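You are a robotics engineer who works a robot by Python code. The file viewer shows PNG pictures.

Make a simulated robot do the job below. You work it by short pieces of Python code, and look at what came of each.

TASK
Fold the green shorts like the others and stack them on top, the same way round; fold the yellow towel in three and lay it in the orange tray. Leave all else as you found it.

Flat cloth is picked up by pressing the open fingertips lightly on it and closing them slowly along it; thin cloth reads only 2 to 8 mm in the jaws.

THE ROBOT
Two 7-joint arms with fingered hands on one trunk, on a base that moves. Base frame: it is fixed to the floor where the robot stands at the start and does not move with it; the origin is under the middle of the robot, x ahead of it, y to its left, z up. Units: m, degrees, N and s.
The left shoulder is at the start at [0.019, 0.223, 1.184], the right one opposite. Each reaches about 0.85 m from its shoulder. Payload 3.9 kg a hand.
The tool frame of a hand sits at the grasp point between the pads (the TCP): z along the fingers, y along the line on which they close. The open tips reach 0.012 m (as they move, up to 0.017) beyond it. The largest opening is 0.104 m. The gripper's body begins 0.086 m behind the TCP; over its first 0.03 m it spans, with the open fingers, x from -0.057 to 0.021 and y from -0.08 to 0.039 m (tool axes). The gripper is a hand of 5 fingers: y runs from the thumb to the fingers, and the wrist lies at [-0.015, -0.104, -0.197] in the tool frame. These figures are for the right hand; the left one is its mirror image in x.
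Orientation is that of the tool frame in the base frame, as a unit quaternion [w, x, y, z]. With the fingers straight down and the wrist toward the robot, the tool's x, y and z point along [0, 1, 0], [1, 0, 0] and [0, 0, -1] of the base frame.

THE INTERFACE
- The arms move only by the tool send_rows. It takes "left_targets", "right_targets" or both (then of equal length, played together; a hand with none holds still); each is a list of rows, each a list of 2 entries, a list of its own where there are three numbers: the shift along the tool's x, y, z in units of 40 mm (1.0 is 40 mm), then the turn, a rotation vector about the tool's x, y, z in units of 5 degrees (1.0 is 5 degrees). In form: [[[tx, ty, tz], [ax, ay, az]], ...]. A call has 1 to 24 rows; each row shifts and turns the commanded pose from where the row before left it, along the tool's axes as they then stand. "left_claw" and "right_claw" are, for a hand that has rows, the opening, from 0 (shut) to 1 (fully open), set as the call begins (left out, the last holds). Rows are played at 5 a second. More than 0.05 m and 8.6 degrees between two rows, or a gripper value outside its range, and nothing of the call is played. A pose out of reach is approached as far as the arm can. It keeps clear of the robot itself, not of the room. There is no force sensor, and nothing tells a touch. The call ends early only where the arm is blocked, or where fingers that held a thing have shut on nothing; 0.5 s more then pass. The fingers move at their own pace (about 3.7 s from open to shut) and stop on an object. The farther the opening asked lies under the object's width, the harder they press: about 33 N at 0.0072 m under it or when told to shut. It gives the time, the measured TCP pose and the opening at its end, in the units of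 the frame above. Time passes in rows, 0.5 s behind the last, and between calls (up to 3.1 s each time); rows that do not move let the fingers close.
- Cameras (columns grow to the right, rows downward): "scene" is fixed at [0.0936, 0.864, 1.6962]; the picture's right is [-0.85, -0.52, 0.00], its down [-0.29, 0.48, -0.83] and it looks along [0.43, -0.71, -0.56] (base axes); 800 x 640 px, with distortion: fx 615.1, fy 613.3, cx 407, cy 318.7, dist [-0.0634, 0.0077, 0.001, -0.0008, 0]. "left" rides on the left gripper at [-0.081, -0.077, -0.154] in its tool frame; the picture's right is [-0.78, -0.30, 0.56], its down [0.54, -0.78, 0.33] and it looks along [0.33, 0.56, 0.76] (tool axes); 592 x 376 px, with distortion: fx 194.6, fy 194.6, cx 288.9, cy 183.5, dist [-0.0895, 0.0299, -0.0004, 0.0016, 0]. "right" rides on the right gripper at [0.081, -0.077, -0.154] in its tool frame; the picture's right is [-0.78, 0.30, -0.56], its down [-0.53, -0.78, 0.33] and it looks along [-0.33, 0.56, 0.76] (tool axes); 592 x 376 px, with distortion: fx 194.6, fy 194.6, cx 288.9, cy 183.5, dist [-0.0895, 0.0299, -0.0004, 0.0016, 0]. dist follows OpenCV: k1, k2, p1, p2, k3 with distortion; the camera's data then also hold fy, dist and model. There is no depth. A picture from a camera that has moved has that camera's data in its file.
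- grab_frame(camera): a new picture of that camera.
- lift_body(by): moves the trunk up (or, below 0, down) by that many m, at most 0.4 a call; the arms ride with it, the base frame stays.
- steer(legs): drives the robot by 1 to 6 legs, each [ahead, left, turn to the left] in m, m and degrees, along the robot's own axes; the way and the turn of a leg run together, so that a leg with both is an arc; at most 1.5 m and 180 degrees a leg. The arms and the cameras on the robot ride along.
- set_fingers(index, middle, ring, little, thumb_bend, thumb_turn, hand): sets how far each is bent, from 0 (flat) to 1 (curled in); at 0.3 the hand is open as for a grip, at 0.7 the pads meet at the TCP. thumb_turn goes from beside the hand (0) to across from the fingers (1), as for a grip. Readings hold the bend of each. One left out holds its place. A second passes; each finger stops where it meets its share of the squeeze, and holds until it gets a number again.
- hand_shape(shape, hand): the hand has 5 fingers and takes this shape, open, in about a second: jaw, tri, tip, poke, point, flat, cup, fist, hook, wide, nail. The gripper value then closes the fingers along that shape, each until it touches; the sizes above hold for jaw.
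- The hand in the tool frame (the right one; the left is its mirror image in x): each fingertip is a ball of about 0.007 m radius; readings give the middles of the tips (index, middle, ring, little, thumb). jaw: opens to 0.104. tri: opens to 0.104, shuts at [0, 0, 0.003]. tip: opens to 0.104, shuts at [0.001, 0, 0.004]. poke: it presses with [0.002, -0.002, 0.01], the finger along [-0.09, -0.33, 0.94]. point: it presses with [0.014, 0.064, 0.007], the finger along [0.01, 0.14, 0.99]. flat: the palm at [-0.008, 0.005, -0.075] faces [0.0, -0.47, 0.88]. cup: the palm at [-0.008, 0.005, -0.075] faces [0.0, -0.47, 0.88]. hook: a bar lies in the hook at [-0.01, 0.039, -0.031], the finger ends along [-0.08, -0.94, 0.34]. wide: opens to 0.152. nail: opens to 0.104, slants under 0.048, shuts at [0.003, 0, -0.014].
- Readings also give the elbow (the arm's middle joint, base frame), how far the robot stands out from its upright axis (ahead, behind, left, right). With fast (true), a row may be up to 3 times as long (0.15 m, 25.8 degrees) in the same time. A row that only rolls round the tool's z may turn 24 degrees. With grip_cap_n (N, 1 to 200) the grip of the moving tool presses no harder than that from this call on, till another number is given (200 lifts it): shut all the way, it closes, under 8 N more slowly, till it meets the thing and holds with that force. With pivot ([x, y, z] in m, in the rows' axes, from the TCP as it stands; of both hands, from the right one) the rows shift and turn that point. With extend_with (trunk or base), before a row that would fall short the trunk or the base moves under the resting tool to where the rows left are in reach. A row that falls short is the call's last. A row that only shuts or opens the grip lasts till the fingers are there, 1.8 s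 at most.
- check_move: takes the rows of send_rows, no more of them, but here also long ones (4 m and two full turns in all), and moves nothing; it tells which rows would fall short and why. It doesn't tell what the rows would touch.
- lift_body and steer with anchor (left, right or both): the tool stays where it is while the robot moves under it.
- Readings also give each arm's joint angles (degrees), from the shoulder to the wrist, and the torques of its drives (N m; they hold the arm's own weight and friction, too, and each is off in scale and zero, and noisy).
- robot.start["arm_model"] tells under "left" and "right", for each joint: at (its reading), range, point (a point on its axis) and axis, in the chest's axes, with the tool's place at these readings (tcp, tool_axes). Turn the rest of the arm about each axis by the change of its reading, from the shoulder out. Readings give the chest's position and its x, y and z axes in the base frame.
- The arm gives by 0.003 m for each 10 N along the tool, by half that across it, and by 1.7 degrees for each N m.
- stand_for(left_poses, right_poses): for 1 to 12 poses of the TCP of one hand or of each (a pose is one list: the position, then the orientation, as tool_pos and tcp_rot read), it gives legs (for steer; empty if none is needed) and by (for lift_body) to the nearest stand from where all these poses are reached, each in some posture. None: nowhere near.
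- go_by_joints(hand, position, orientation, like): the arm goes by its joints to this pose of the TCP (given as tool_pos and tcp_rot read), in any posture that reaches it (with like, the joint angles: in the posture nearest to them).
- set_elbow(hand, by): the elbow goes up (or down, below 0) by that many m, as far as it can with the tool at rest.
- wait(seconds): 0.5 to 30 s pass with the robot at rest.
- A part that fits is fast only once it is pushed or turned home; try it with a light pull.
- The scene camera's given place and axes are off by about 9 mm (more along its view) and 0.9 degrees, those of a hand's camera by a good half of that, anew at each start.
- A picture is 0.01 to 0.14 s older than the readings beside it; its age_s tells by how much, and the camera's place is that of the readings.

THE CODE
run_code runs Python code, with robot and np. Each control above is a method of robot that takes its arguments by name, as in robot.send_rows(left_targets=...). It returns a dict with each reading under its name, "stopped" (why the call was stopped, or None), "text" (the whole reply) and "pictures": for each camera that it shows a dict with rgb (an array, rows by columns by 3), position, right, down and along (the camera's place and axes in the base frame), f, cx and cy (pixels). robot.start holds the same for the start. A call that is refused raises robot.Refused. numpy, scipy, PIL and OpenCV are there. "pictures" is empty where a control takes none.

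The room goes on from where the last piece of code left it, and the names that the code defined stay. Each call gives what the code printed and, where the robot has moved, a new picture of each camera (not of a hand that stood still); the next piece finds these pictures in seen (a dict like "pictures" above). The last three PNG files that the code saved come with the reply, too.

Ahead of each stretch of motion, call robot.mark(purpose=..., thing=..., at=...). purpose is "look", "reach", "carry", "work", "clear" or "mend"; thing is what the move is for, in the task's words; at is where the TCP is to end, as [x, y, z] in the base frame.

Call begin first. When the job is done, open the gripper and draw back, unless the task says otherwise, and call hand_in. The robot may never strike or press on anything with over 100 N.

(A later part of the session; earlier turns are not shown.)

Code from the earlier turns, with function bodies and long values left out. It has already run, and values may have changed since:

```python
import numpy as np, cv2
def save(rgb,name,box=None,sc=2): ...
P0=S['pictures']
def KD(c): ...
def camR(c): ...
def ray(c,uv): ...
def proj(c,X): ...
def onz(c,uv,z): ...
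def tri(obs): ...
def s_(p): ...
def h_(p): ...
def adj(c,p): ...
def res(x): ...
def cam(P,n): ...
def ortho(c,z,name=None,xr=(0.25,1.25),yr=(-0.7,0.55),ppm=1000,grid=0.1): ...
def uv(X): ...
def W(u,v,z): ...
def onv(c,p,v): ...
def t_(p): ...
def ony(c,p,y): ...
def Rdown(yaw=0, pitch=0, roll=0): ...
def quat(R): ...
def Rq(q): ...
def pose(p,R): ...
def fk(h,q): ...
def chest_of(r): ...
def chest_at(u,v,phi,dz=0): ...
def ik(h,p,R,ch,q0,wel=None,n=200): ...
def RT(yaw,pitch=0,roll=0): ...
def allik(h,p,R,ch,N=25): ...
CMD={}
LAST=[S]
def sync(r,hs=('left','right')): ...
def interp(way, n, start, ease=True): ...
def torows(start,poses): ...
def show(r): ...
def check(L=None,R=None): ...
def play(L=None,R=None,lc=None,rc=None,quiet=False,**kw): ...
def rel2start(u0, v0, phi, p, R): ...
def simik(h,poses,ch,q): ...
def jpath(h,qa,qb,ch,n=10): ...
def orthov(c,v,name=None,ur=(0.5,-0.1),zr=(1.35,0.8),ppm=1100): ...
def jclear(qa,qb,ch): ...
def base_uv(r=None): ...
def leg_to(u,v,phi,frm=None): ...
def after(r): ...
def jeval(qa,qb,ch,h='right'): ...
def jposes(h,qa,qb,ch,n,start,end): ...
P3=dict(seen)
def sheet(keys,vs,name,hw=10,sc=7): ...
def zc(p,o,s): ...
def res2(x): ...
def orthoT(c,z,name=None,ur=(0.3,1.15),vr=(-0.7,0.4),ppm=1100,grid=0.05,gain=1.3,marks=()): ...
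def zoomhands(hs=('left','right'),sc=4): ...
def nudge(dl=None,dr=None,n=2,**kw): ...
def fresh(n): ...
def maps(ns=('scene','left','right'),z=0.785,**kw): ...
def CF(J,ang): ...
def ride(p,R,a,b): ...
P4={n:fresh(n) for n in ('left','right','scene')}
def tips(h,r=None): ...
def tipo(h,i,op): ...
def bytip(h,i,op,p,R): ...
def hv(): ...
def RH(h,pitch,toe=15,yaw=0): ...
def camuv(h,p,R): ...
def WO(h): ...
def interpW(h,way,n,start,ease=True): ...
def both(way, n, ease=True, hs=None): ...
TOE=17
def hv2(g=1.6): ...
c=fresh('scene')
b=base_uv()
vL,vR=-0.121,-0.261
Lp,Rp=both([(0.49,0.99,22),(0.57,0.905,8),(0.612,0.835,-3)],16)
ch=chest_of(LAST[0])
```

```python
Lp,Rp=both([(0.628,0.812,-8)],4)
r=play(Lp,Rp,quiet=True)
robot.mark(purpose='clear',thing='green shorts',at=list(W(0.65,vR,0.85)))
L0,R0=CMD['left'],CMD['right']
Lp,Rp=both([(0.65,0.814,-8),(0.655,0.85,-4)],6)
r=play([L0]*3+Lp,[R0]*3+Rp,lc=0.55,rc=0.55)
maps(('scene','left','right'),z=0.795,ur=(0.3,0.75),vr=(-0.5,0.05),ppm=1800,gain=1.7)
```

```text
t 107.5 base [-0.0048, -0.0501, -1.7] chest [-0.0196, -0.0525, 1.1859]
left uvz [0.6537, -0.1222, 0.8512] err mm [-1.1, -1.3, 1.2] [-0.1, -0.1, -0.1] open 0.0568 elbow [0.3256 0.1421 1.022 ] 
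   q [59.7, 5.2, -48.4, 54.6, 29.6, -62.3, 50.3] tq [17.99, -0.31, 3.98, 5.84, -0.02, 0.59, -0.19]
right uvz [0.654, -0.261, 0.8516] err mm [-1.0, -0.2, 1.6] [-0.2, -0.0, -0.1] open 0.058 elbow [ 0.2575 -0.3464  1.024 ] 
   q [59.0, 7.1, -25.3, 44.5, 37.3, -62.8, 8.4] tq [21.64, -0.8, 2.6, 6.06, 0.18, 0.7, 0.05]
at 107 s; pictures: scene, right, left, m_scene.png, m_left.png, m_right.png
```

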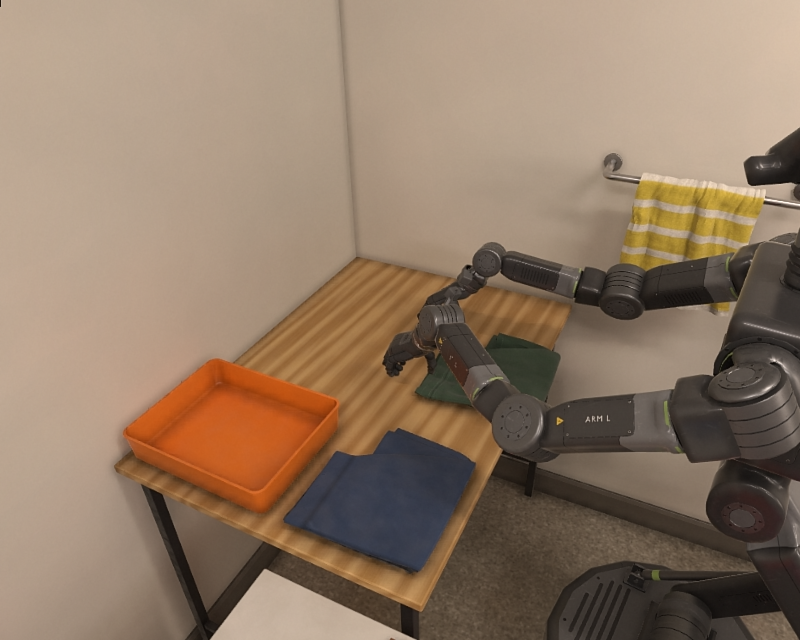

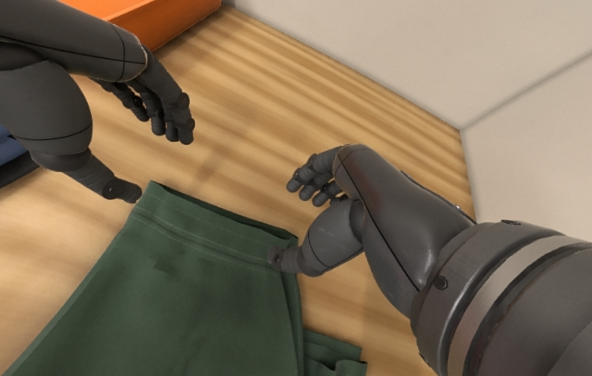

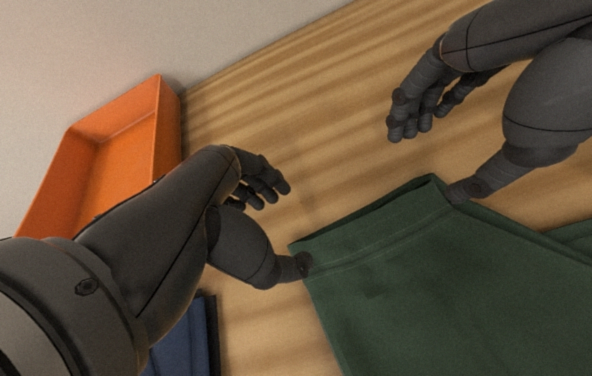

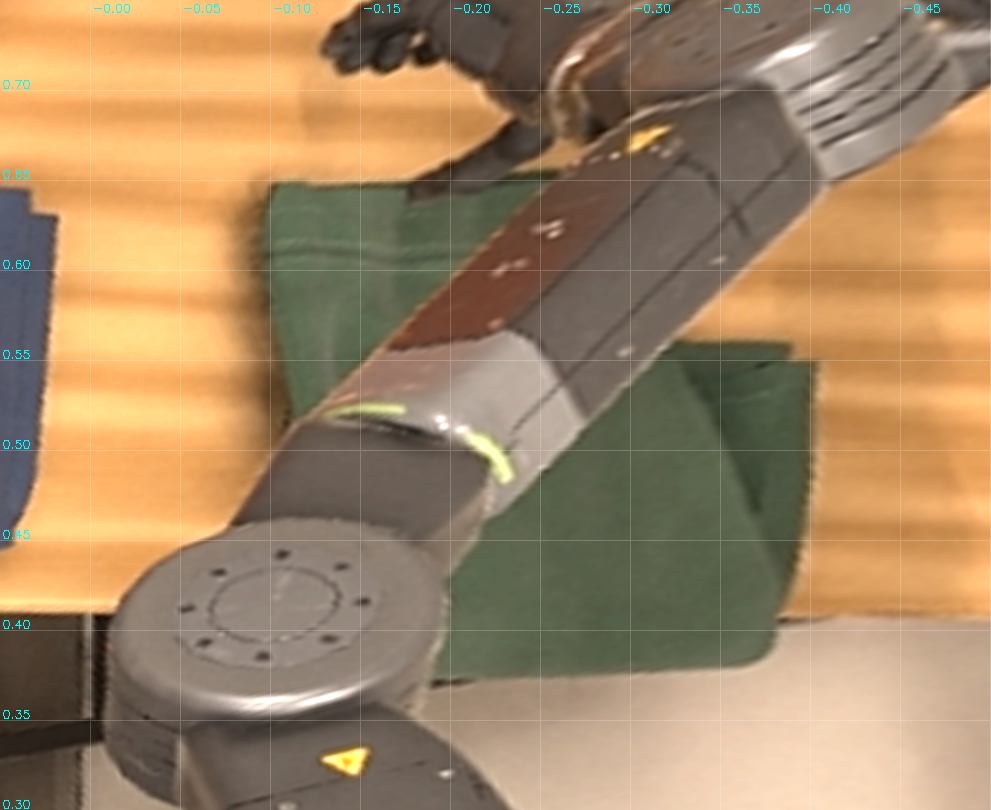

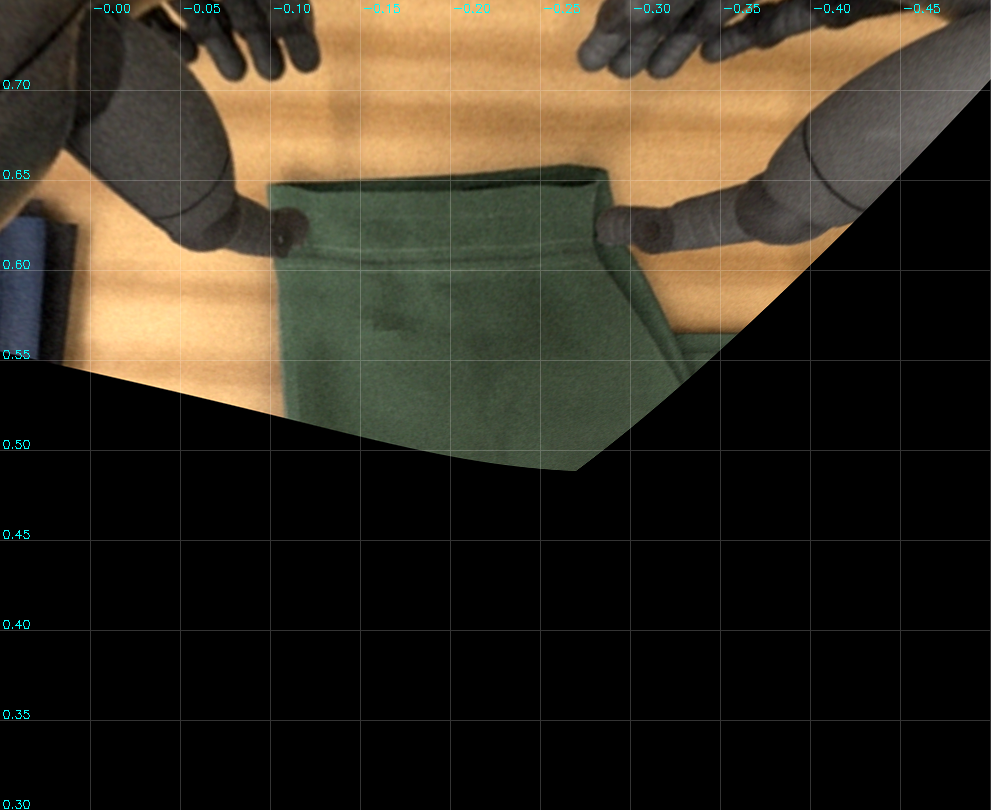

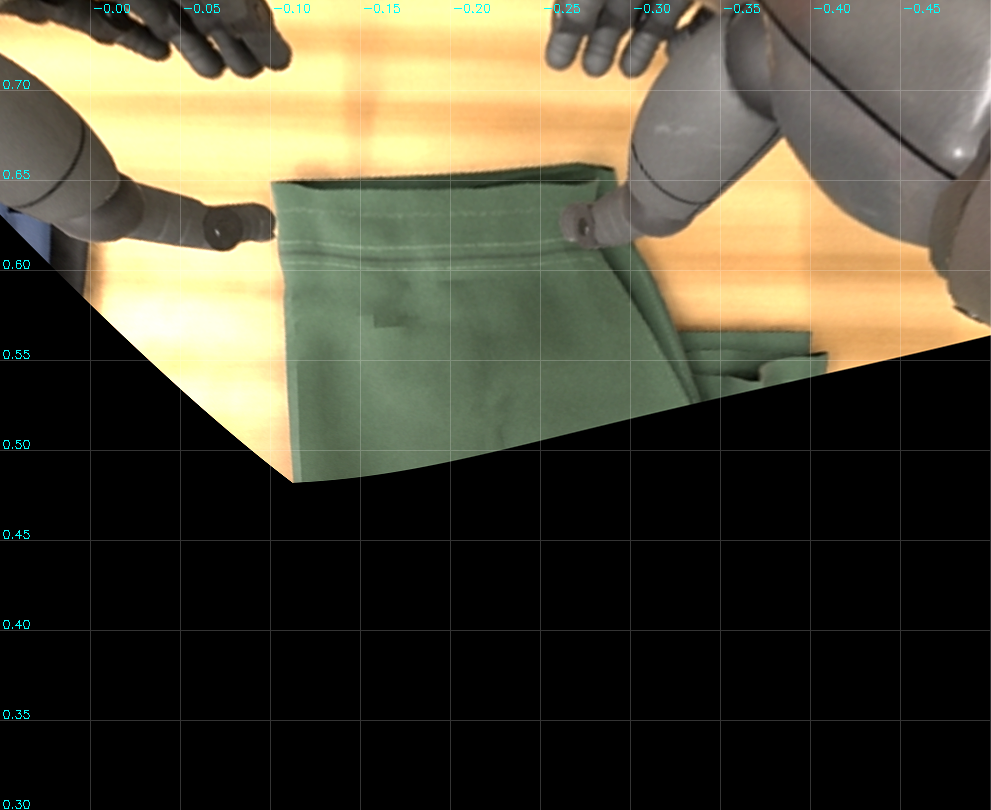

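```python
show(LAST[0])
vL,vR=-0.142,-0.345; TOE=10
Lp,Rp=both([(0.52,0.90,20),(0.37,0.885,45),(0.335,0.83,56),(0.35,0.795,61),(0.392,0.79,62)],22)
ch=chest_of(LAST[0]); simik('right',Rp,ch,LAST[0]['right_joint angles']); simik('left',Lp,ch,LAST[0]['left_joint angles'])
check(Lp,Rp)
# things on the white table, from earlier pictures
X,e=tri([(cam(P0,'left'),h_((495,870))),(cam(P3,'right'),(360,28))]);print('dome',uv(X),e)
X,e=tri([(cam(P0,'left'),h_((495,870))),(P4['right'],(310,72))]);print('dome',uv(X),e)
c=fresh('scene');save(np.clip(c['rgb']*1.5,0,255),'s0.png',(380,290,600,440),5)
```

```text
t 107.5 base [-0.0048, -0.0501, -1.7] chest [-0.0196, -0.0525, 1.1859]
left uvz [0.6537, -0.1222, 0.8512] err mm [-1.1, -1.3, 1.2] [-0.1, -0.1, -0.1] open 0.0568 elbow [0.3256 0.1421 1.022 ] 
   q [59.7, 5.2, -48.4, 54.6, 29.6, -62.3, 50.3] tq [17.99, -0.31, 3.98, 5.84, -0.02, 0.59, -0.19]
right uvz [0.654, -0.261, 0.8516] err mm [-1.0, -0.2, 1.6] [-0.2, -0.0, -0.1] open 0.058 elbow [ 0.2575 -0.3464  1.024 ] 
   q [59.0, 7.1, -25.3, 44.5, 37.3, -62.8, 8.4] tq [21.64, -0.8, 2.6, 6.06, 0.18, 0.7, 0.05]
right 0 [ 55.  10. -25.  52.  37. -64.  10.] 0.0 0.0 elbow [ 0.2459 -0.3576  1.0065] wrist [ 0.5461 -0.3379  1.0427]
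right 3 [ 44.  18. -23.  76.  35. -65.  14.] 0.0 0.0 elbow [ 0.1916 -0.3961  0.9628] wrist [ 0.4802 -0.3564  1.0464]
right 6 [ 31.  26. -18.  96.  33. -62.  16.] 0.0 0.0 elbow [ 0.1224 -0.4335  0.9343] wrist [ 0.399  -0.3806  1.0464]
right 9 [ 11.  32. -10. 114.  30. -50.  16.] 0.0 0.0 elbow [ 0.0252 -0.4519  0.9126] wrist [ 0.3022 -0.3941  1.0212]
right 12 [-13.  32.  -1. 125.  27. -28.  13.] 0.0 0.0 elbow [-0.0916 -0.4385  0.9114] wrist [ 0.2022 -0.3941  0.9707]
right 15 [-29.  31.  -1. 120.  24.   4.   9.] 0.0 0.0 elbow [-0.1635 -0.426   0.9343] wrist [ 0.1347 -0.3941  0.8911]
right 18 [-25.  30.  -9. 102.  19.  27.   9.] 0.0 0.0 elbow [-0.1479 -0.4166  0.9205] wrist [ 0.1302 -0.3941  0.8022]
right 21 [-16.  28. -12.  95.  18.  28.  10.] 0.0 0.0 elbow [-0.1062 -0.4139  0.9023] wrist [ 0.1737 -0.3941  0.7878]
left 0 [ 58.   7. -49.  60.  26. -64.  54.] 0.0 0.0 elbow [0.323  0.1514 1.0116] wrist [ 0.5444 -0.053   1.0427]
left 3 [ 52.  10. -53.  80.  14. -71.  64.] 0.0 0.0 elbow [0.304  0.1755 0.9838] wrist [ 0.4725 -0.0683  1.0465]
left 6 [ 46.  12. -59.  97.  -1. -80.  71.] 0.0 0.0 elbow [0.2841 0.1861 0.9611] wrist [ 0.3843 -0.087   1.0458]
left 9 [ 39.  13. -69. 110. -21. -86.  78.] 0.0 0.0 elbow [0.2534 0.1973 0.9332] wrist [ 0.2864 -0.0929  1.0137]
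left 12 [ 32.  14. -81. 115. -45. -92.  84.] 0.0 0.0 elbow [0.2178 0.2036 0.9083] wrist [ 0.1921 -0.0929  0.965 ]
left 15 [ 27.  13. -93. 107. -65. -94.  94.] 0.0 0.0 elbow [0.1879 0.2047 0.8918] wrist [ 0.1316 -0.0929  0.8837]
left 18 [ 26.  11. -98.  90. -75. -94. 108.] 0.0 0.0 elbow [0.1777 0.1936 0.8859] wrist [ 0.131  -0.0929  0.7991]
left 21 [ 29.  11. -96.  85. -73. -91. 112.] 0.0 0.0 elbow [0.1939 0.1903 0.8934] wrist [ 0.1738 -0.0929  0.7877]
every row is in reach
dome [0.4892 0.8474 0.757 ] [0.0193, 0.0193]
dome [0.4845 0.8361 0.7684] [0.0226, 0.0226]
at 107 s; pictures: scene, s0.png
```

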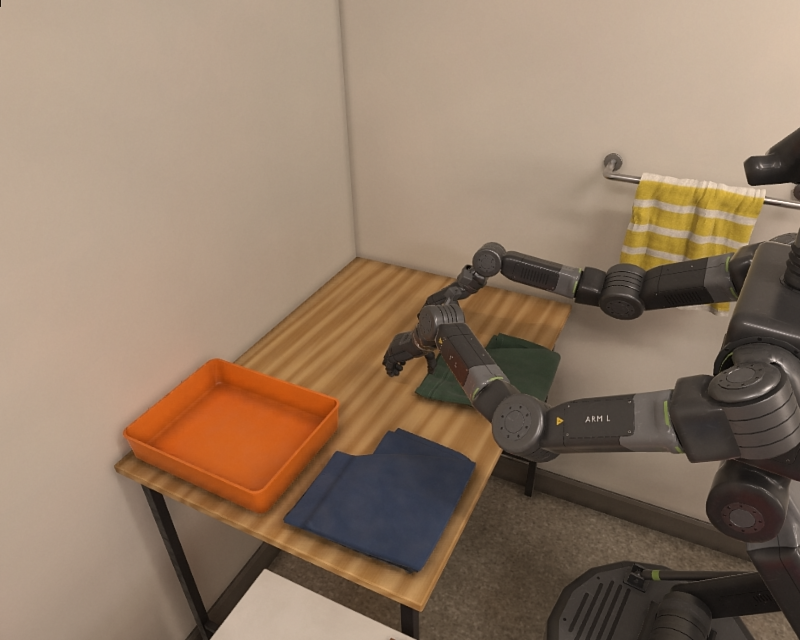

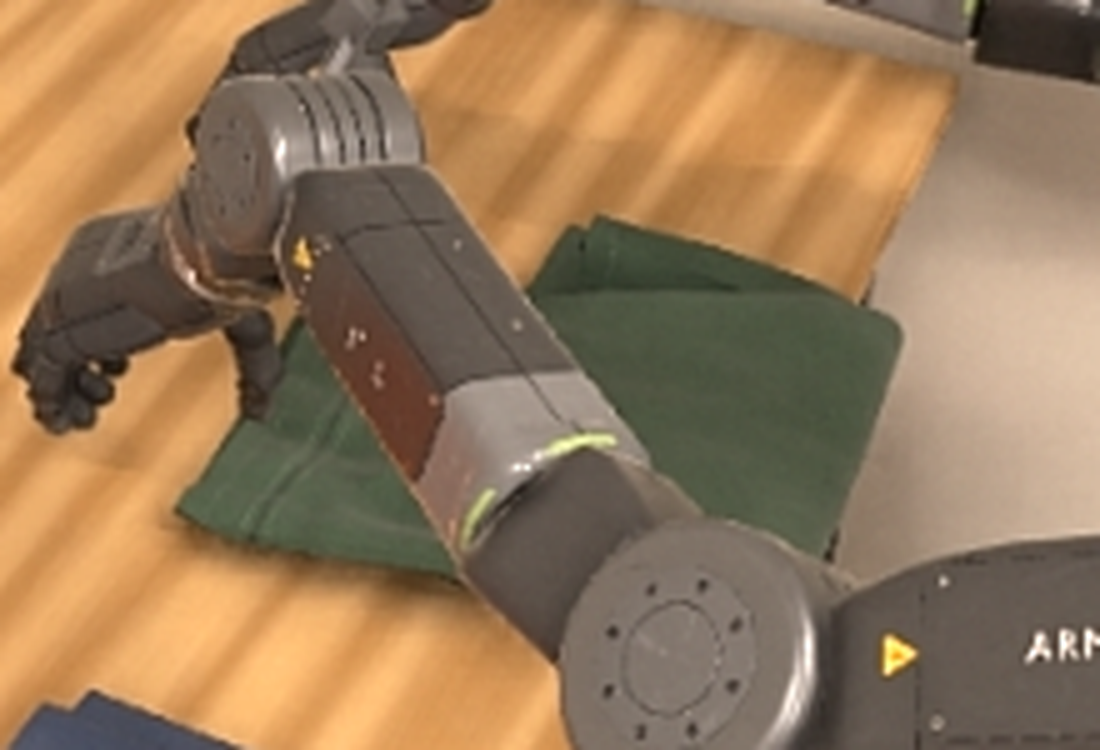

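```python
way=[(0.52,0.90,20),(0.37,0.885,45),(0.335,0.835,56),(0.34,0.797,61)]
Lp=interp([(W(u,v,z),RH('left',t,TOE+d)) for (u,z,t),v,d in zip(way,(-0.115,-0.11,-0.13,vL),(5,4,0,0))],19,CMD['left'])
Rp=interp([(W(u,v,z),RH('right',t,TOE+d)) for (u,z,t),v,d in zip(way,(-0.262,-0.27,-0.315,vR),(5,4,0,0))],19,CMD['right'])
simik('right',Rp,ch,LAST[0]['right_joint angles'])
if check(Lp,Rp):
    robot.mark(purpose='reach',thing='green shorts',at=list(W(0.392,vR,0.79)))
    r=play(Lp,Rp,lc=0.7,rc=0.7)
print(tips('left'),tips('right'))
maps(('scene',),z=0.795,ur=(0.3,0.75),vr=(-0.5,0.35),ppm=1500,gain=1.7)
c=fresh('left');save(np.clip(c['rgb']*1.6,0,255),'l0.png',(200,60,560,300),3.5)
c=fresh('right');save(np.clip(c['rgb']*1.6,0,255),'r0.png',(30,60,390,300),3.5)
```

```text
right 0 [ 54.  10. -25.  54.  36. -64.  11.] 0.0 0.0 elbow [ 0.2429 -0.3568  1.0019] wrist [ 0.5422 -0.3325  1.0424]
right 3 [ 40.  17. -23.  83.  32. -65.  18.] 0.0 0.0 elbow [ 0.1787 -0.388   0.9473] wrist [ 0.46   -0.3302  1.0442]
right 6 [ 24.  22. -19. 107.  26. -60.  22.] 0.0 0.0 elbow [ 0.0985 -0.4097  0.9094] wrist [ 0.3594 -0.3276  1.0398]
right 9 [  1.  26. -13. 123.  18. -43.  22.] 0.0 0.0 elbow [-0.0211 -0.4124  0.8877] wrist [ 0.2513 -0.33    0.9918]
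right 12 [-22.  25.  -7. 128.  12. -16.  18.] 0.0 0.0 elbow [-0.1363 -0.3973  0.9057] wrist [ 0.1588 -0.3352  0.9359]
right 15 [-30.  24.  -4. 117.   9.  12.  15.] 0.0 0.0 elbow [-0.1766 -0.3879  0.9224] wrist [ 0.1183 -0.3636  0.857 ]
right 18 [-26.  26.  -5. 102.   9.  28.  17.] 0.0 0.0 elbow [-0.1578 -0.3969  0.9158] wrist [ 0.1217 -0.3941  0.7986]
every row is in reach
t 112.5 base [-0.0048, -0.0501, -1.7] chest [-0.0242, -0.0532, 1.1856]
left uvz [0.3391, -0.1424, 0.7966] err mm [-0.8, -0.5, -0.4] [-0.1, 0.0, -0.1] open 0.074 elbow [0.1429 0.2005 0.874 ] 
   q [18.8, 11.8, -90.6, 90.7, -81.5, -88.6, 106.2] tq [5.91, -3.23, 2.54, 5.82, -0.93, -0.27, -0.2]
right uvz [0.3395, -0.3454, 0.797] err mm [-0.4, -0.5, 0.0] [-0.2, -0.3, 0.0] open 0.072 elbow [-0.1587 -0.3899  0.911 ] 
   q [-26.1, 24.1, -3.6, 101.9, 4.4, 27.8, 20.0] tq [1.58, 4.94, 2.66, 6.21, 0.23, 1.28, 0.06]
[[ 0.3628 -0.1486  0.8329]
 [ 0.3651 -0.1328  0.8319]
 [ 0.3645 -0.1153  0.8334]
 [ 0.3555 -0.0986  0.8353]
 [ 0.3205 -0.1431  0.7566]] [[ 0.3627 -0.3384  0.8325]
 [ 0.3649 -0.355   0.8338]
 [ 0.3647 -0.3729  0.8339]
 [ 0.3558 -0.3895  0.8366]
 [ 0.3213 -0.3453  0.7567]]
at 113 s; pictures: scene, right, left, m_scene.png, l0.png, r0.png
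```

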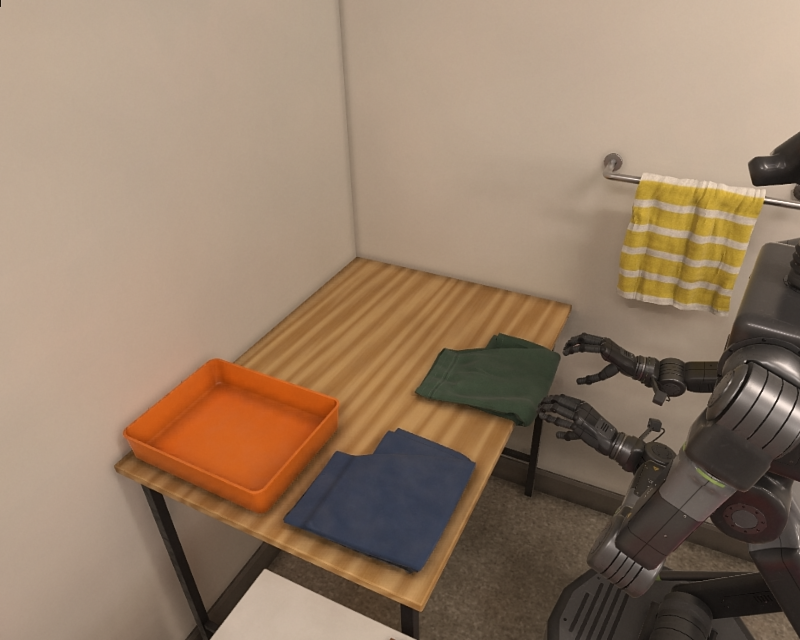

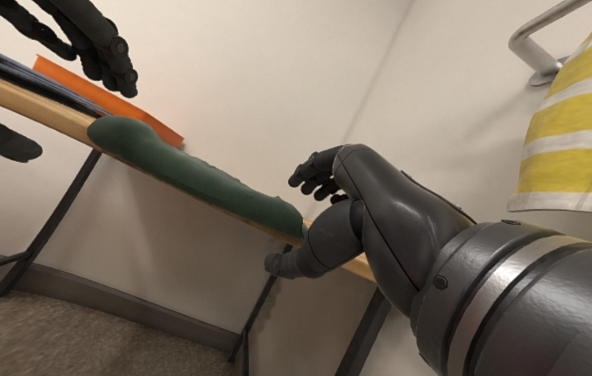

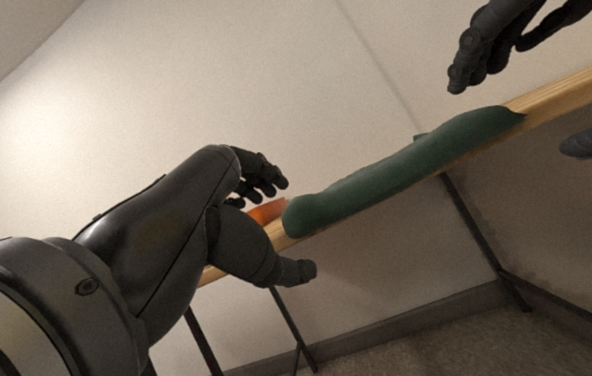

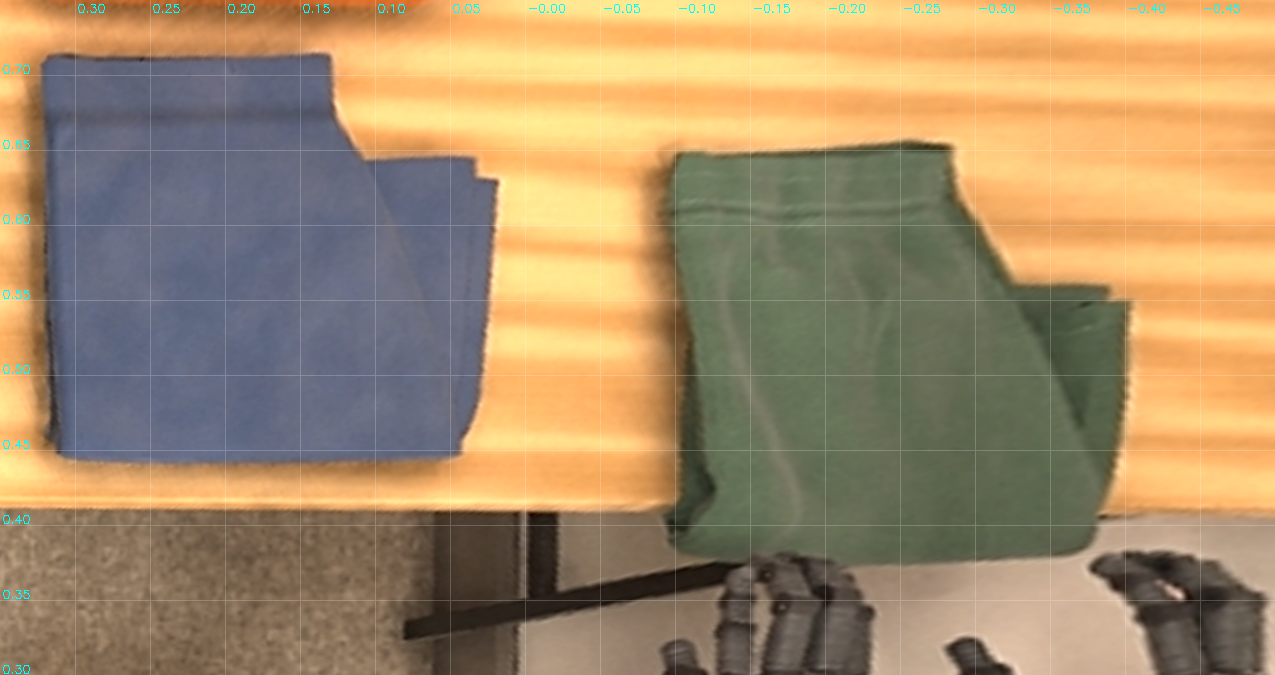

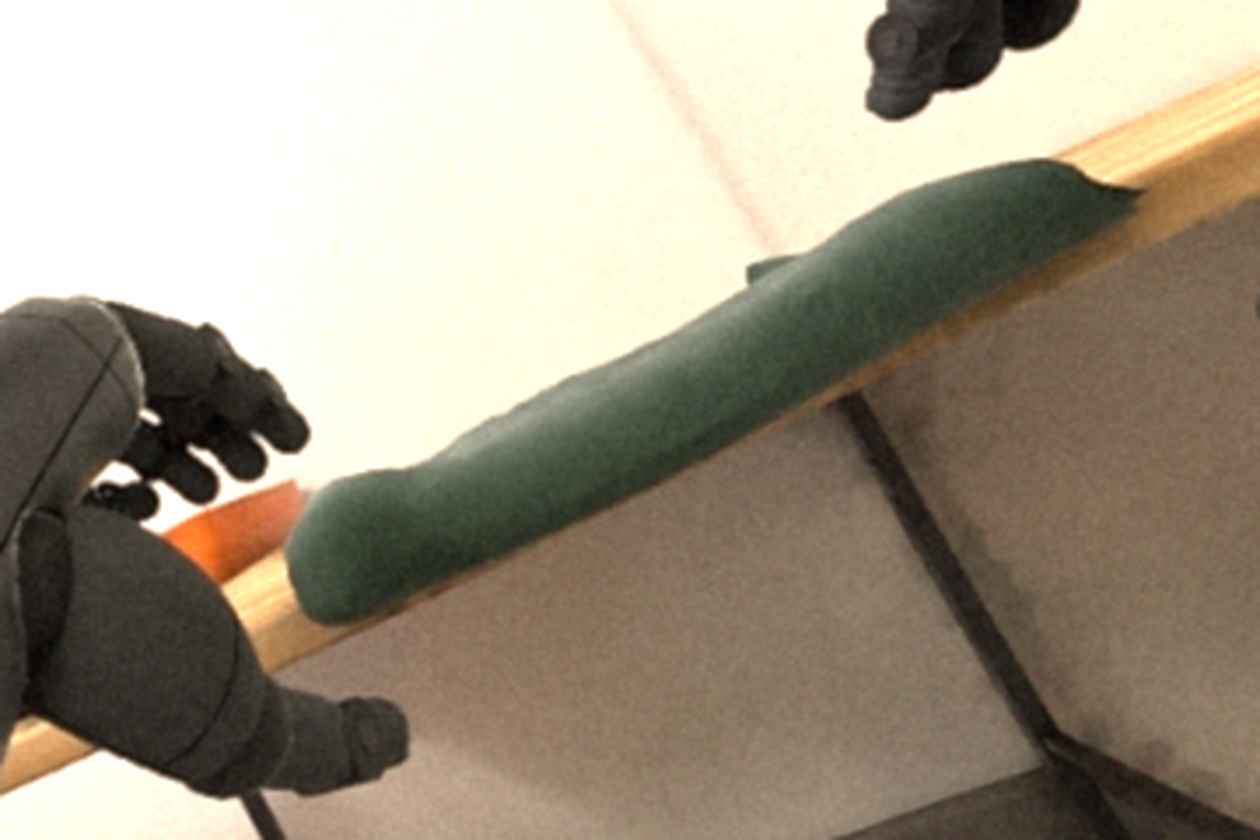

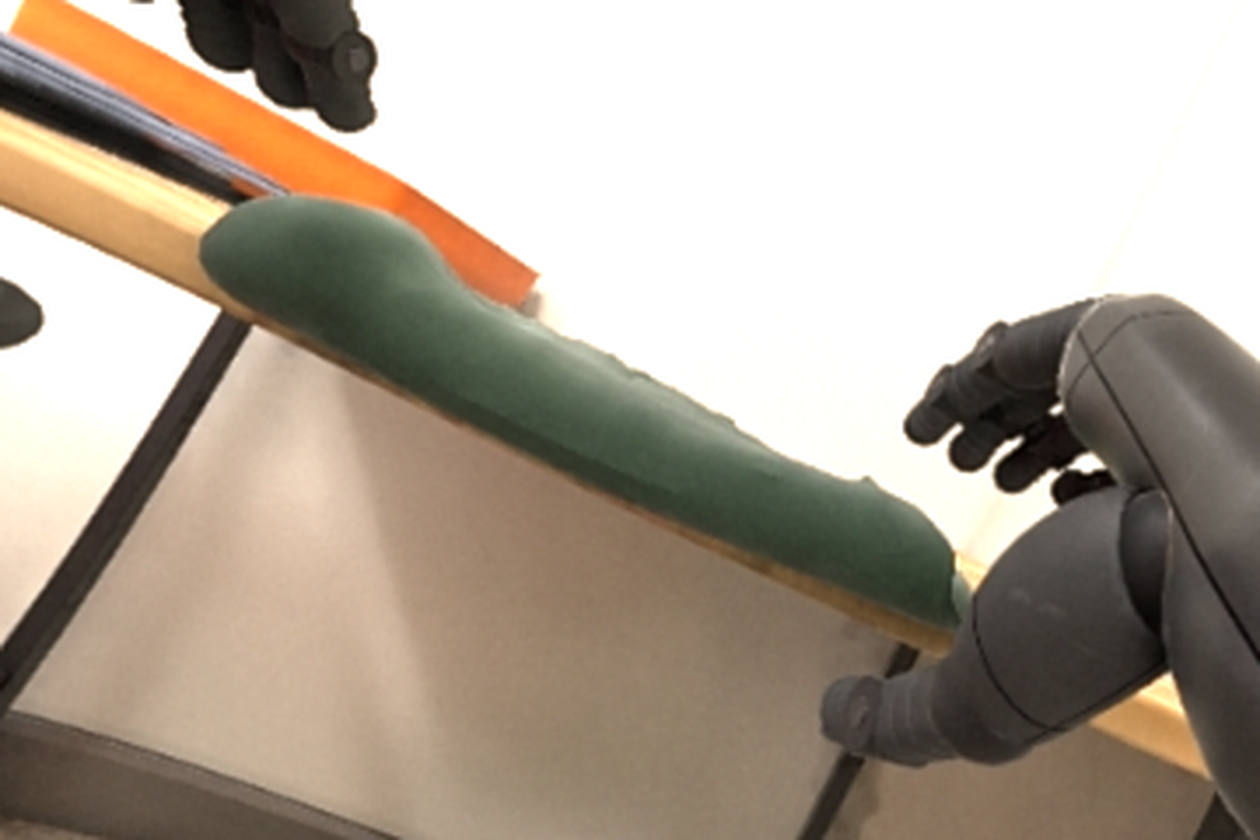

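```python
vL,vR=-0.145,-0.338
Lp,Rp=both([(0.40,0.793,68)],6)
if check(Lp,Rp):
    r=play(Lp,Rp,quiet=True); print(tips('left'),tips('right'))
    r=play([CMD['left']]*12,[CMD['right']]*12,lc=0,rc=0); print(tips('left'),tips('right'))
c=fresh('left');save(np.clip(c['rgb']*1.6,0,255),'l0.png',(200,60,560,300),3.5)
c=fresh('right');save(np.clip(c['rgb']*1.6,0,255),'r0.png',(30,60,390,300),3.5)
```

```text
every row is in reach
[[ 0.4186 -0.1515  0.8327]
 [ 0.4211 -0.1357  0.832 ]
 [ 0.4203 -0.1182  0.8334]
 [ 0.4112 -0.1015  0.8342]
 [ 0.3864 -0.1459  0.7517]] [[ 0.4185 -0.3316  0.8318]
 [ 0.4205 -0.3482  0.8333]
 [ 0.4203 -0.3661  0.8334]
 [ 0.4112 -0.3827  0.8349]
 [ 0.3864 -0.3382  0.7516]]
t 119.7 base [-0.0048, -0.0501, -1.7] chest [-0.0245, -0.0529, 1.1856]
left uvz [0.3988, -0.1449, 0.7947] err mm [-1.2, -0.1, 1.7] [-0.0, -0.3, -0.1] open 0.0 elbow [0.1684 0.1856 0.882 ] 
   q [23.7, 9.8, -88.5, 79.1, -84.5, -85.9, 114.5] tq [6.37, -2.36, 2.76, 4.61, -0.07, -0.15, -0.29]
right uvz [0.3996, -0.3385, 0.7965] err mm [-0.4, -0.5, 3.5] [0.0, -0.5, 0.1] open 0.0 elbow [-0.097  -0.3776  0.883 ] 
   q [-13.6, 20.4, -7.4, 89.6, 3.0, 35.1, 18.9] tq [1.46, 4.02, 1.95, 4.1, 0.04, -0.06, 0.03]
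[[ 0.4051 -0.1527  0.7983]
 [ 0.4051 -0.1358  0.7952]
 [ 0.4032 -0.1177  0.7924]
 [ 0.4093 -0.1008  0.8333]
 [ 0.396  -0.1467  0.7818]] [[ 0.4049 -0.3319  0.7993]
 [ 0.4071 -0.3487  0.7991]
 [ 0.4049 -0.3663  0.7954]
 [ 0.4113 -0.3834  0.8365]
 [ 0.3974 -0.3375  0.7829]]
at 121 s; pictures: scene, right, left, l0.png, r0.png
```

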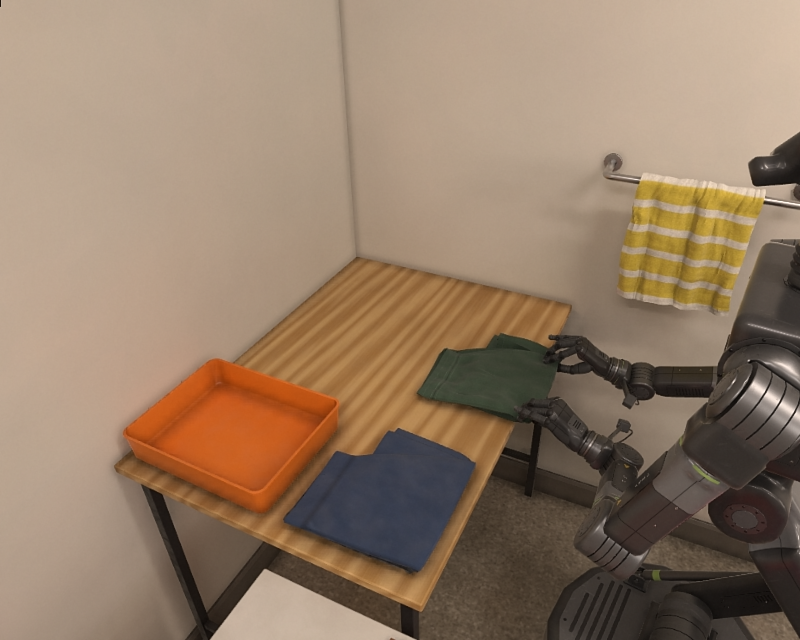

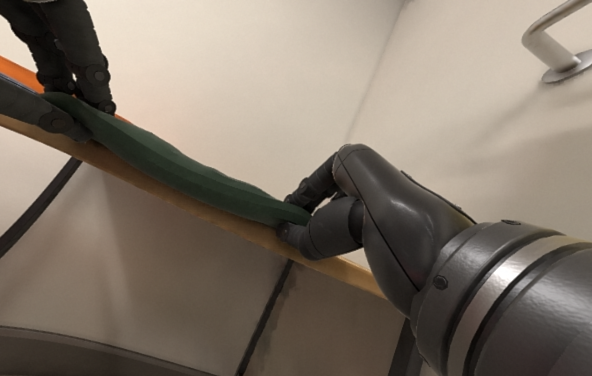

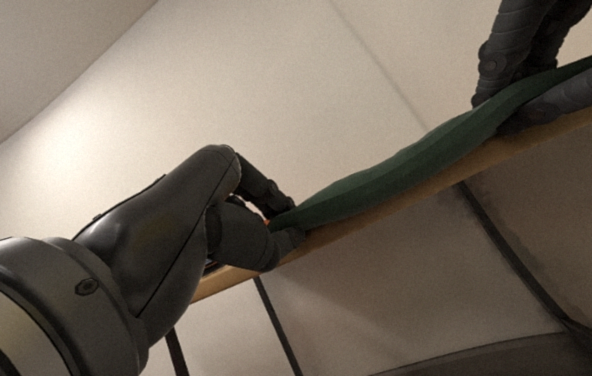

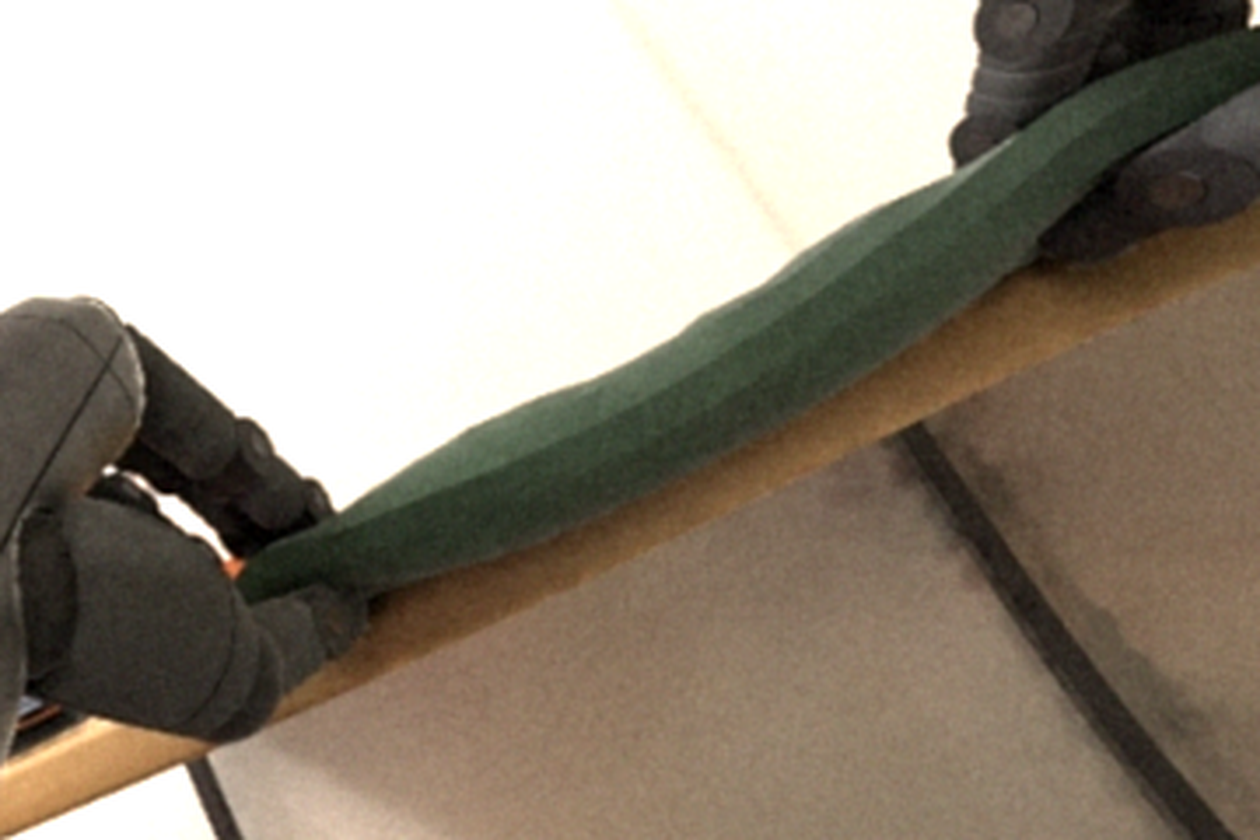

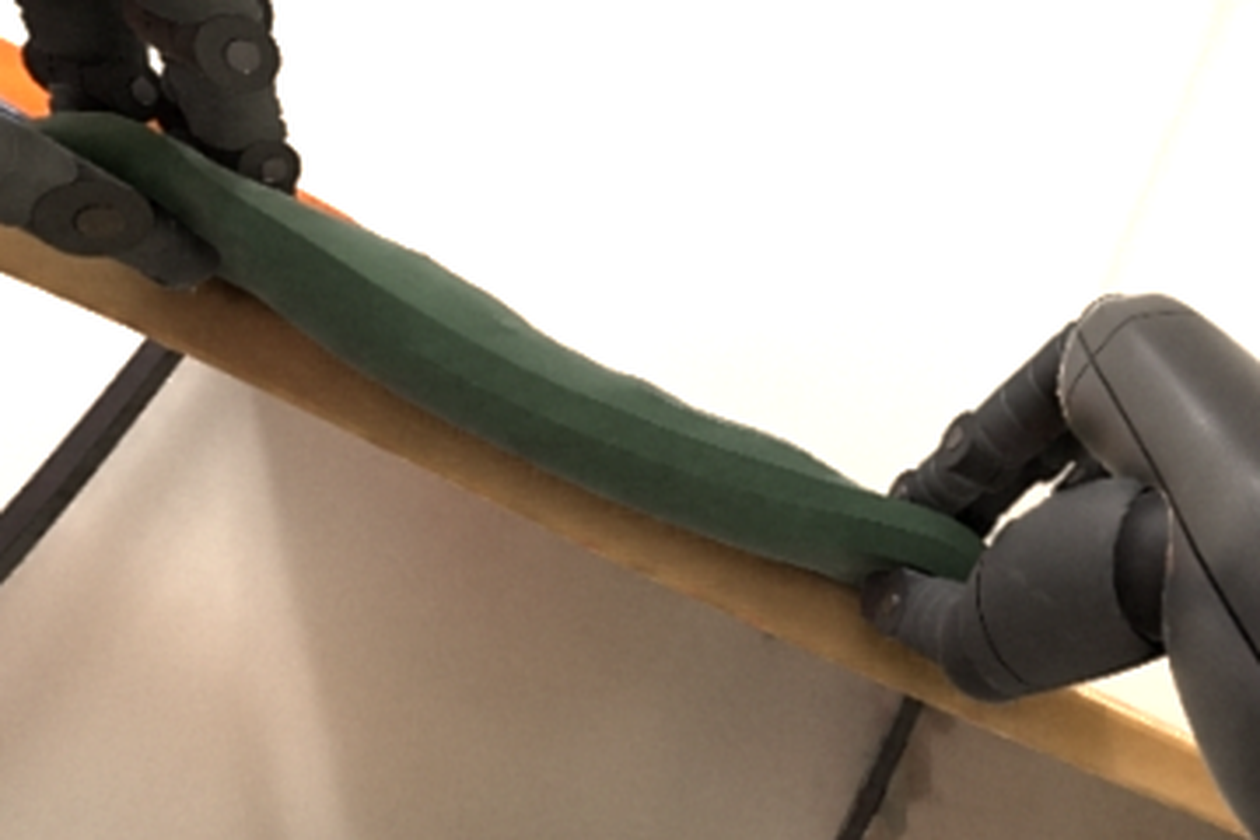

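```python
Lp,Rp=both([(0.40,0.825,66,0),(0.43,0.935,54,0.005),(0.50,1.03,42,0.025),(0.56,1.09,34,0.07)],20)
ch=chest_of(LAST[0]); q=np.array(LAST[0]['right_joint angles']); el=[]
for p,R in Rp: q,e,ea,P=ik('right',p,R,ch,q); el.append(uv(P[3]))
el=np.array(el); print(el[::2],q)
simik('left',Lp[-1:],ch,LAST[0]['left_joint angles'])
ok=check(Lp,Rp); worst=el[el[:,0]>-0.04][:,1].min(); print(worst)
if ok and worst>-0.43:
    robot.mark(purpose='carry',thing='green shorts',at=list(W(0.465,0.082,0.83)))
    r=play(Lp,Rp)
    c=fresh('scene');save(np.clip(c['rgb']*1.5,0,255),'s0.png',(340,160,700,460),3.5)
```

```text
[[-0.1022 -0.3798  0.8852]
 [-0.1101 -0.3888  0.8907]
 [-0.108  -0.4025  0.8959]
 [-0.0958 -0.4213  0.9014]
 [-0.0664 -0.4425  0.9071]
 [-0.0157 -0.4581  0.9135]
 [ 0.0396 -0.4671  0.9268]
 [ 0.0917 -0.4629  0.9417]
 [ 0.1352 -0.4506  0.9571]
 [ 0.168  -0.4386  0.9735]] [ 45.524   24.7035 -22.9551 111.1121  24.096  -69.2264  28.9311]
left 0 [ 61.  21. -53. 113.   3. -89.  64.] 0.0 0.0 elbow [0.3252 0.2314 1.0358] wrist [ 0.3662 -0.026   1.1904]
every row is in reach
-0.468318466488295
at 125 s; pictures: scene
```

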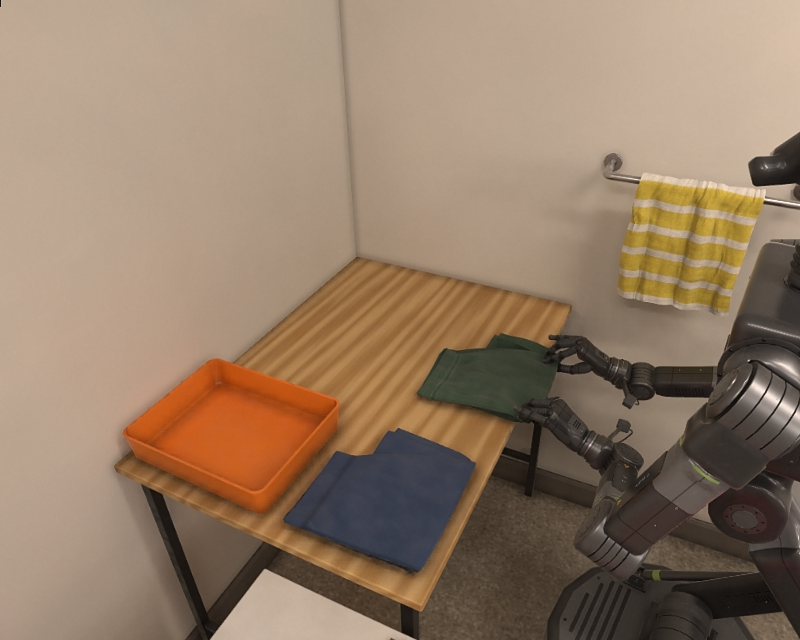

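```python
def tryw(way,n=20):
    Lp,Rp=both(way,n); q=np.array(LAST[0]['right_joint angles']); el=[]
    for p,R in Rp: q,e,ea,P=ik('right',p,R,ch,q); el.append(uv(P[3]))
    el=np.array(el); m=el[el[:,0]>-0.04]; return Lp,Rp,m[:,1].min(),q,el
best=None
for way in ([(0.40,0.825,66,0),(0.42,0.93,54,0.025),(0.46,1.02,42,0.06),(0.53,1.09,34,0.11)],
            [(0.40,0.825,66,0.003),(0.415,0.93,54,0.04),(0.45,1.02,42,0.08),(0.53,1.09,34,0.12)]):
    Lp,Rp,w,q,el=tryw(way); print(w,np.round(q))
    if w>-0.435: best=(Lp,Rp); break
if best and check(*best):
    robot.mark(purpose='carry',thing='green shorts',at=list(W(0.465,0.082,0.83)))
    r=play(*best)
    c=fresh('scene');save(np.clip(c['rgb']*1.5,0,255),'s0.png',(340,160,700,460),3.5)
```

```text
-0.43276974201740065 [ 42.  17. -22. 118.  17. -77.  28.]
every row is in reach
t 130.2 base [-0.0048, -0.0501, -1.7] chest [-0.021, -0.0522, 1.1857]
left uvz [0.5285, -0.0349, 1.09] err mm [-1.5, -0.1, 0.0] [0.1, -0.2, 0.0] open 0.0 elbow [0.2985 0.2437 0.995 ] 
   q [51.1, 22.2, -42.7, 124.8, 0.1, -93.2, 55.6] tq [14.31, 0.57, 4.98, 3.6, -0.83, 0.77, -0.18]
right uvz [0.5289, -0.2288, 1.0909] err mm [-1.0, -0.9, 0.9] [-0.1, -0.4, -0.1] open 0.0 elbow [ 0.1829 -0.3934  0.955 ] 
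   q [41.7, 17.1, -21.9, 119.6, 16.2, -77.5, 28.3] tq [15.69, 0.88, 3.65, 3.79, -0.33, 1.34, 0.05]
at 131 s; pictures: scene, right, left, s0.png
```

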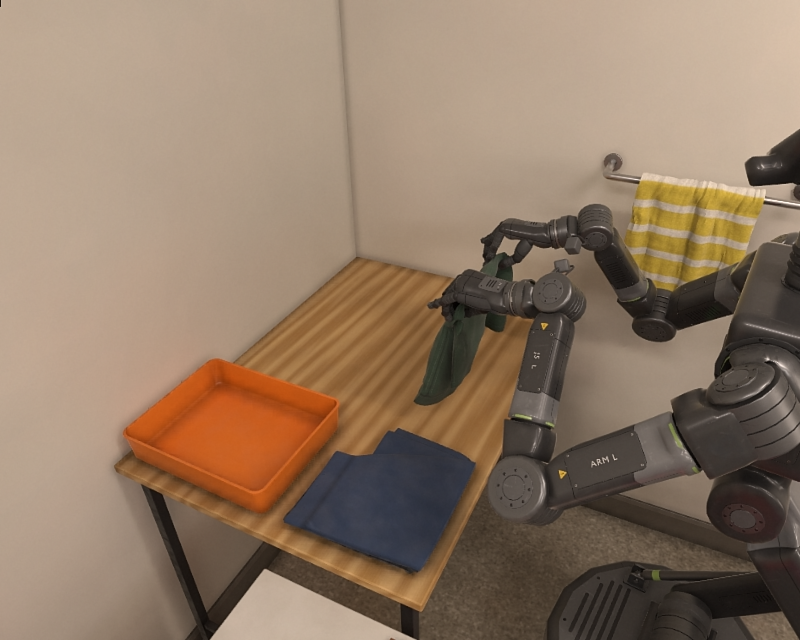

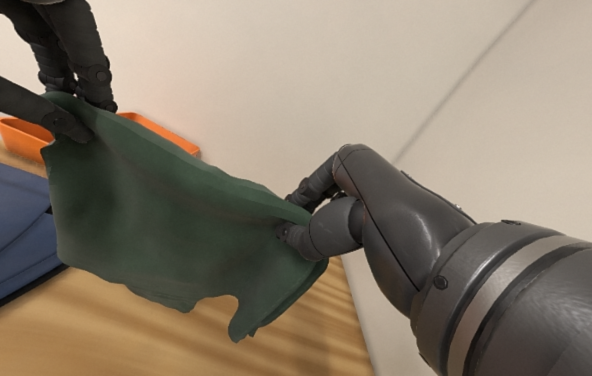

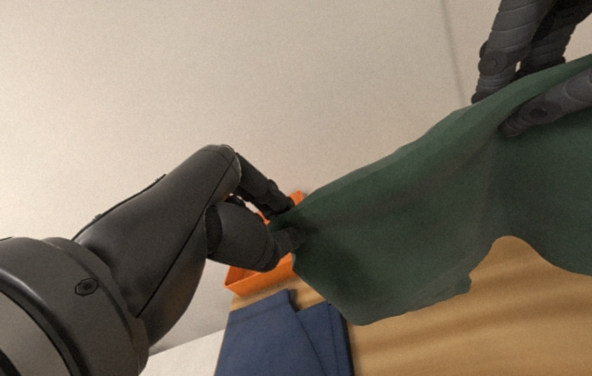

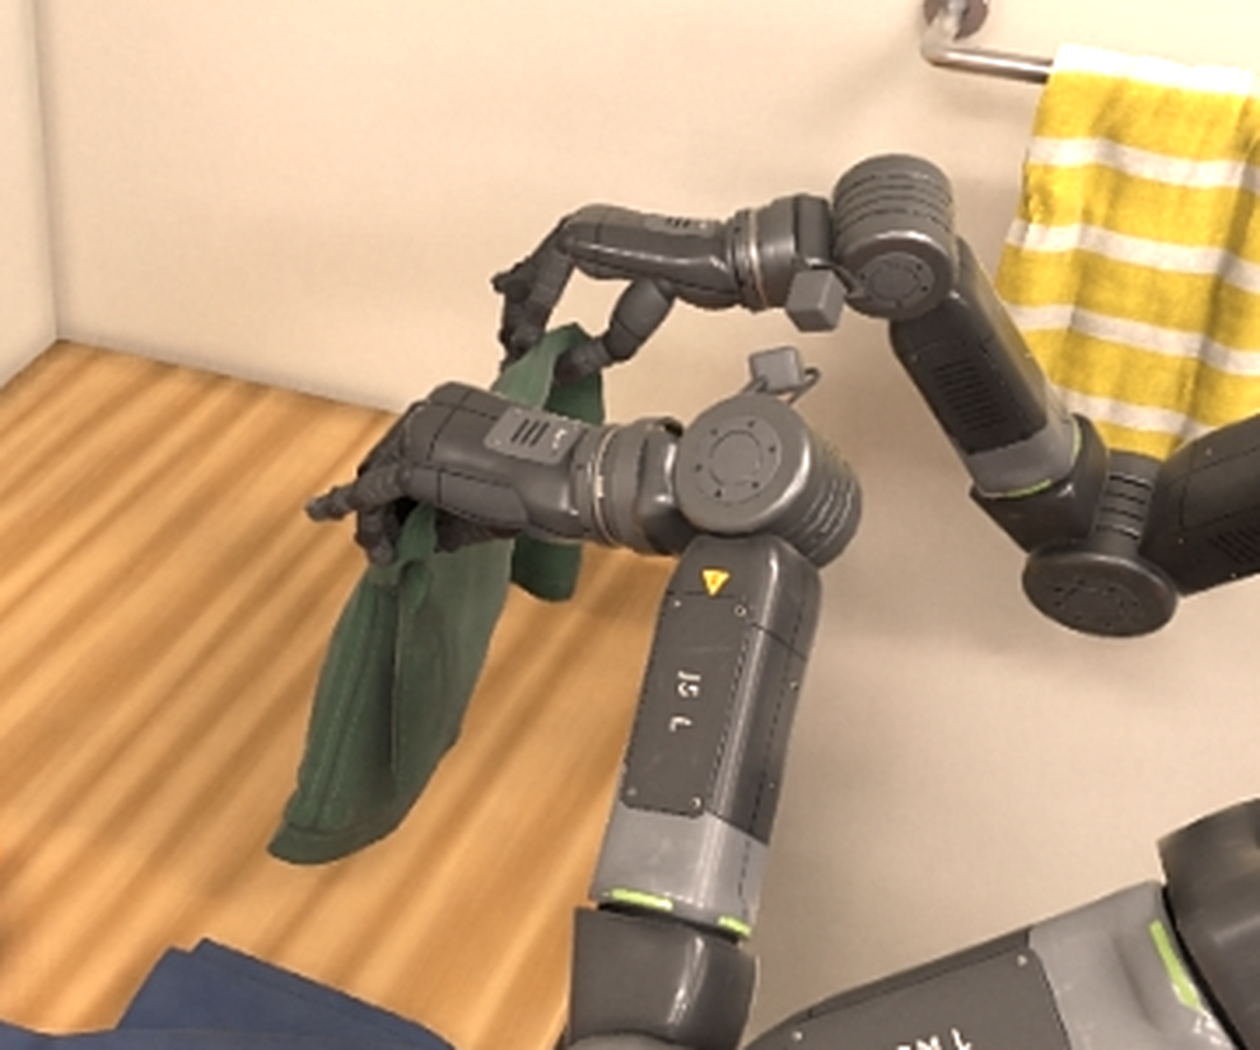

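```python
cR,cL,cS=fresh('right'),fresh('left'),fresh('scene')
orthoT(cR,0.93,'a.png',(0.4,0.7),(-0.4,0.1),2200,gain=1.8);orthoT(cL,0.93,'b.png',(0.4,0.7),(-0.4,0.1),2200,gain=1.8)
for nm,a,b in [('flute apex',(232,295),(507,236)),('waist right',(187,313),(470,291)),('hem left',(58,260),(352,324))]:
    X,e=tri([(cR,a),(cL,b)]);print(nm,uv(X),e)
o,d=ray(cS,zc((268,850),(340,160),3.5)); print('waist left', uv(onv(cS,zc((268,850),(340,160),3.5),0.005)))
print('outer hem',uv(onv(cS,zc((570,598),(340,160),3.5),-0.26)))
```

```text
flute apex [ 0.539  -0.2303  0.9358] [0.0015, 0.0015]
waist right [ 0.5596 -0.1906  0.8159] [0.0022, 0.0022]
hem left [ 0.5349 -0.016   0.8827] [0.0006, 0.0006]
waist left [0.5928 0.005  0.868 ]
outer hem [ 0.5002 -0.26    0.9057]
at 133 s; pictures: a.png, b.png
```

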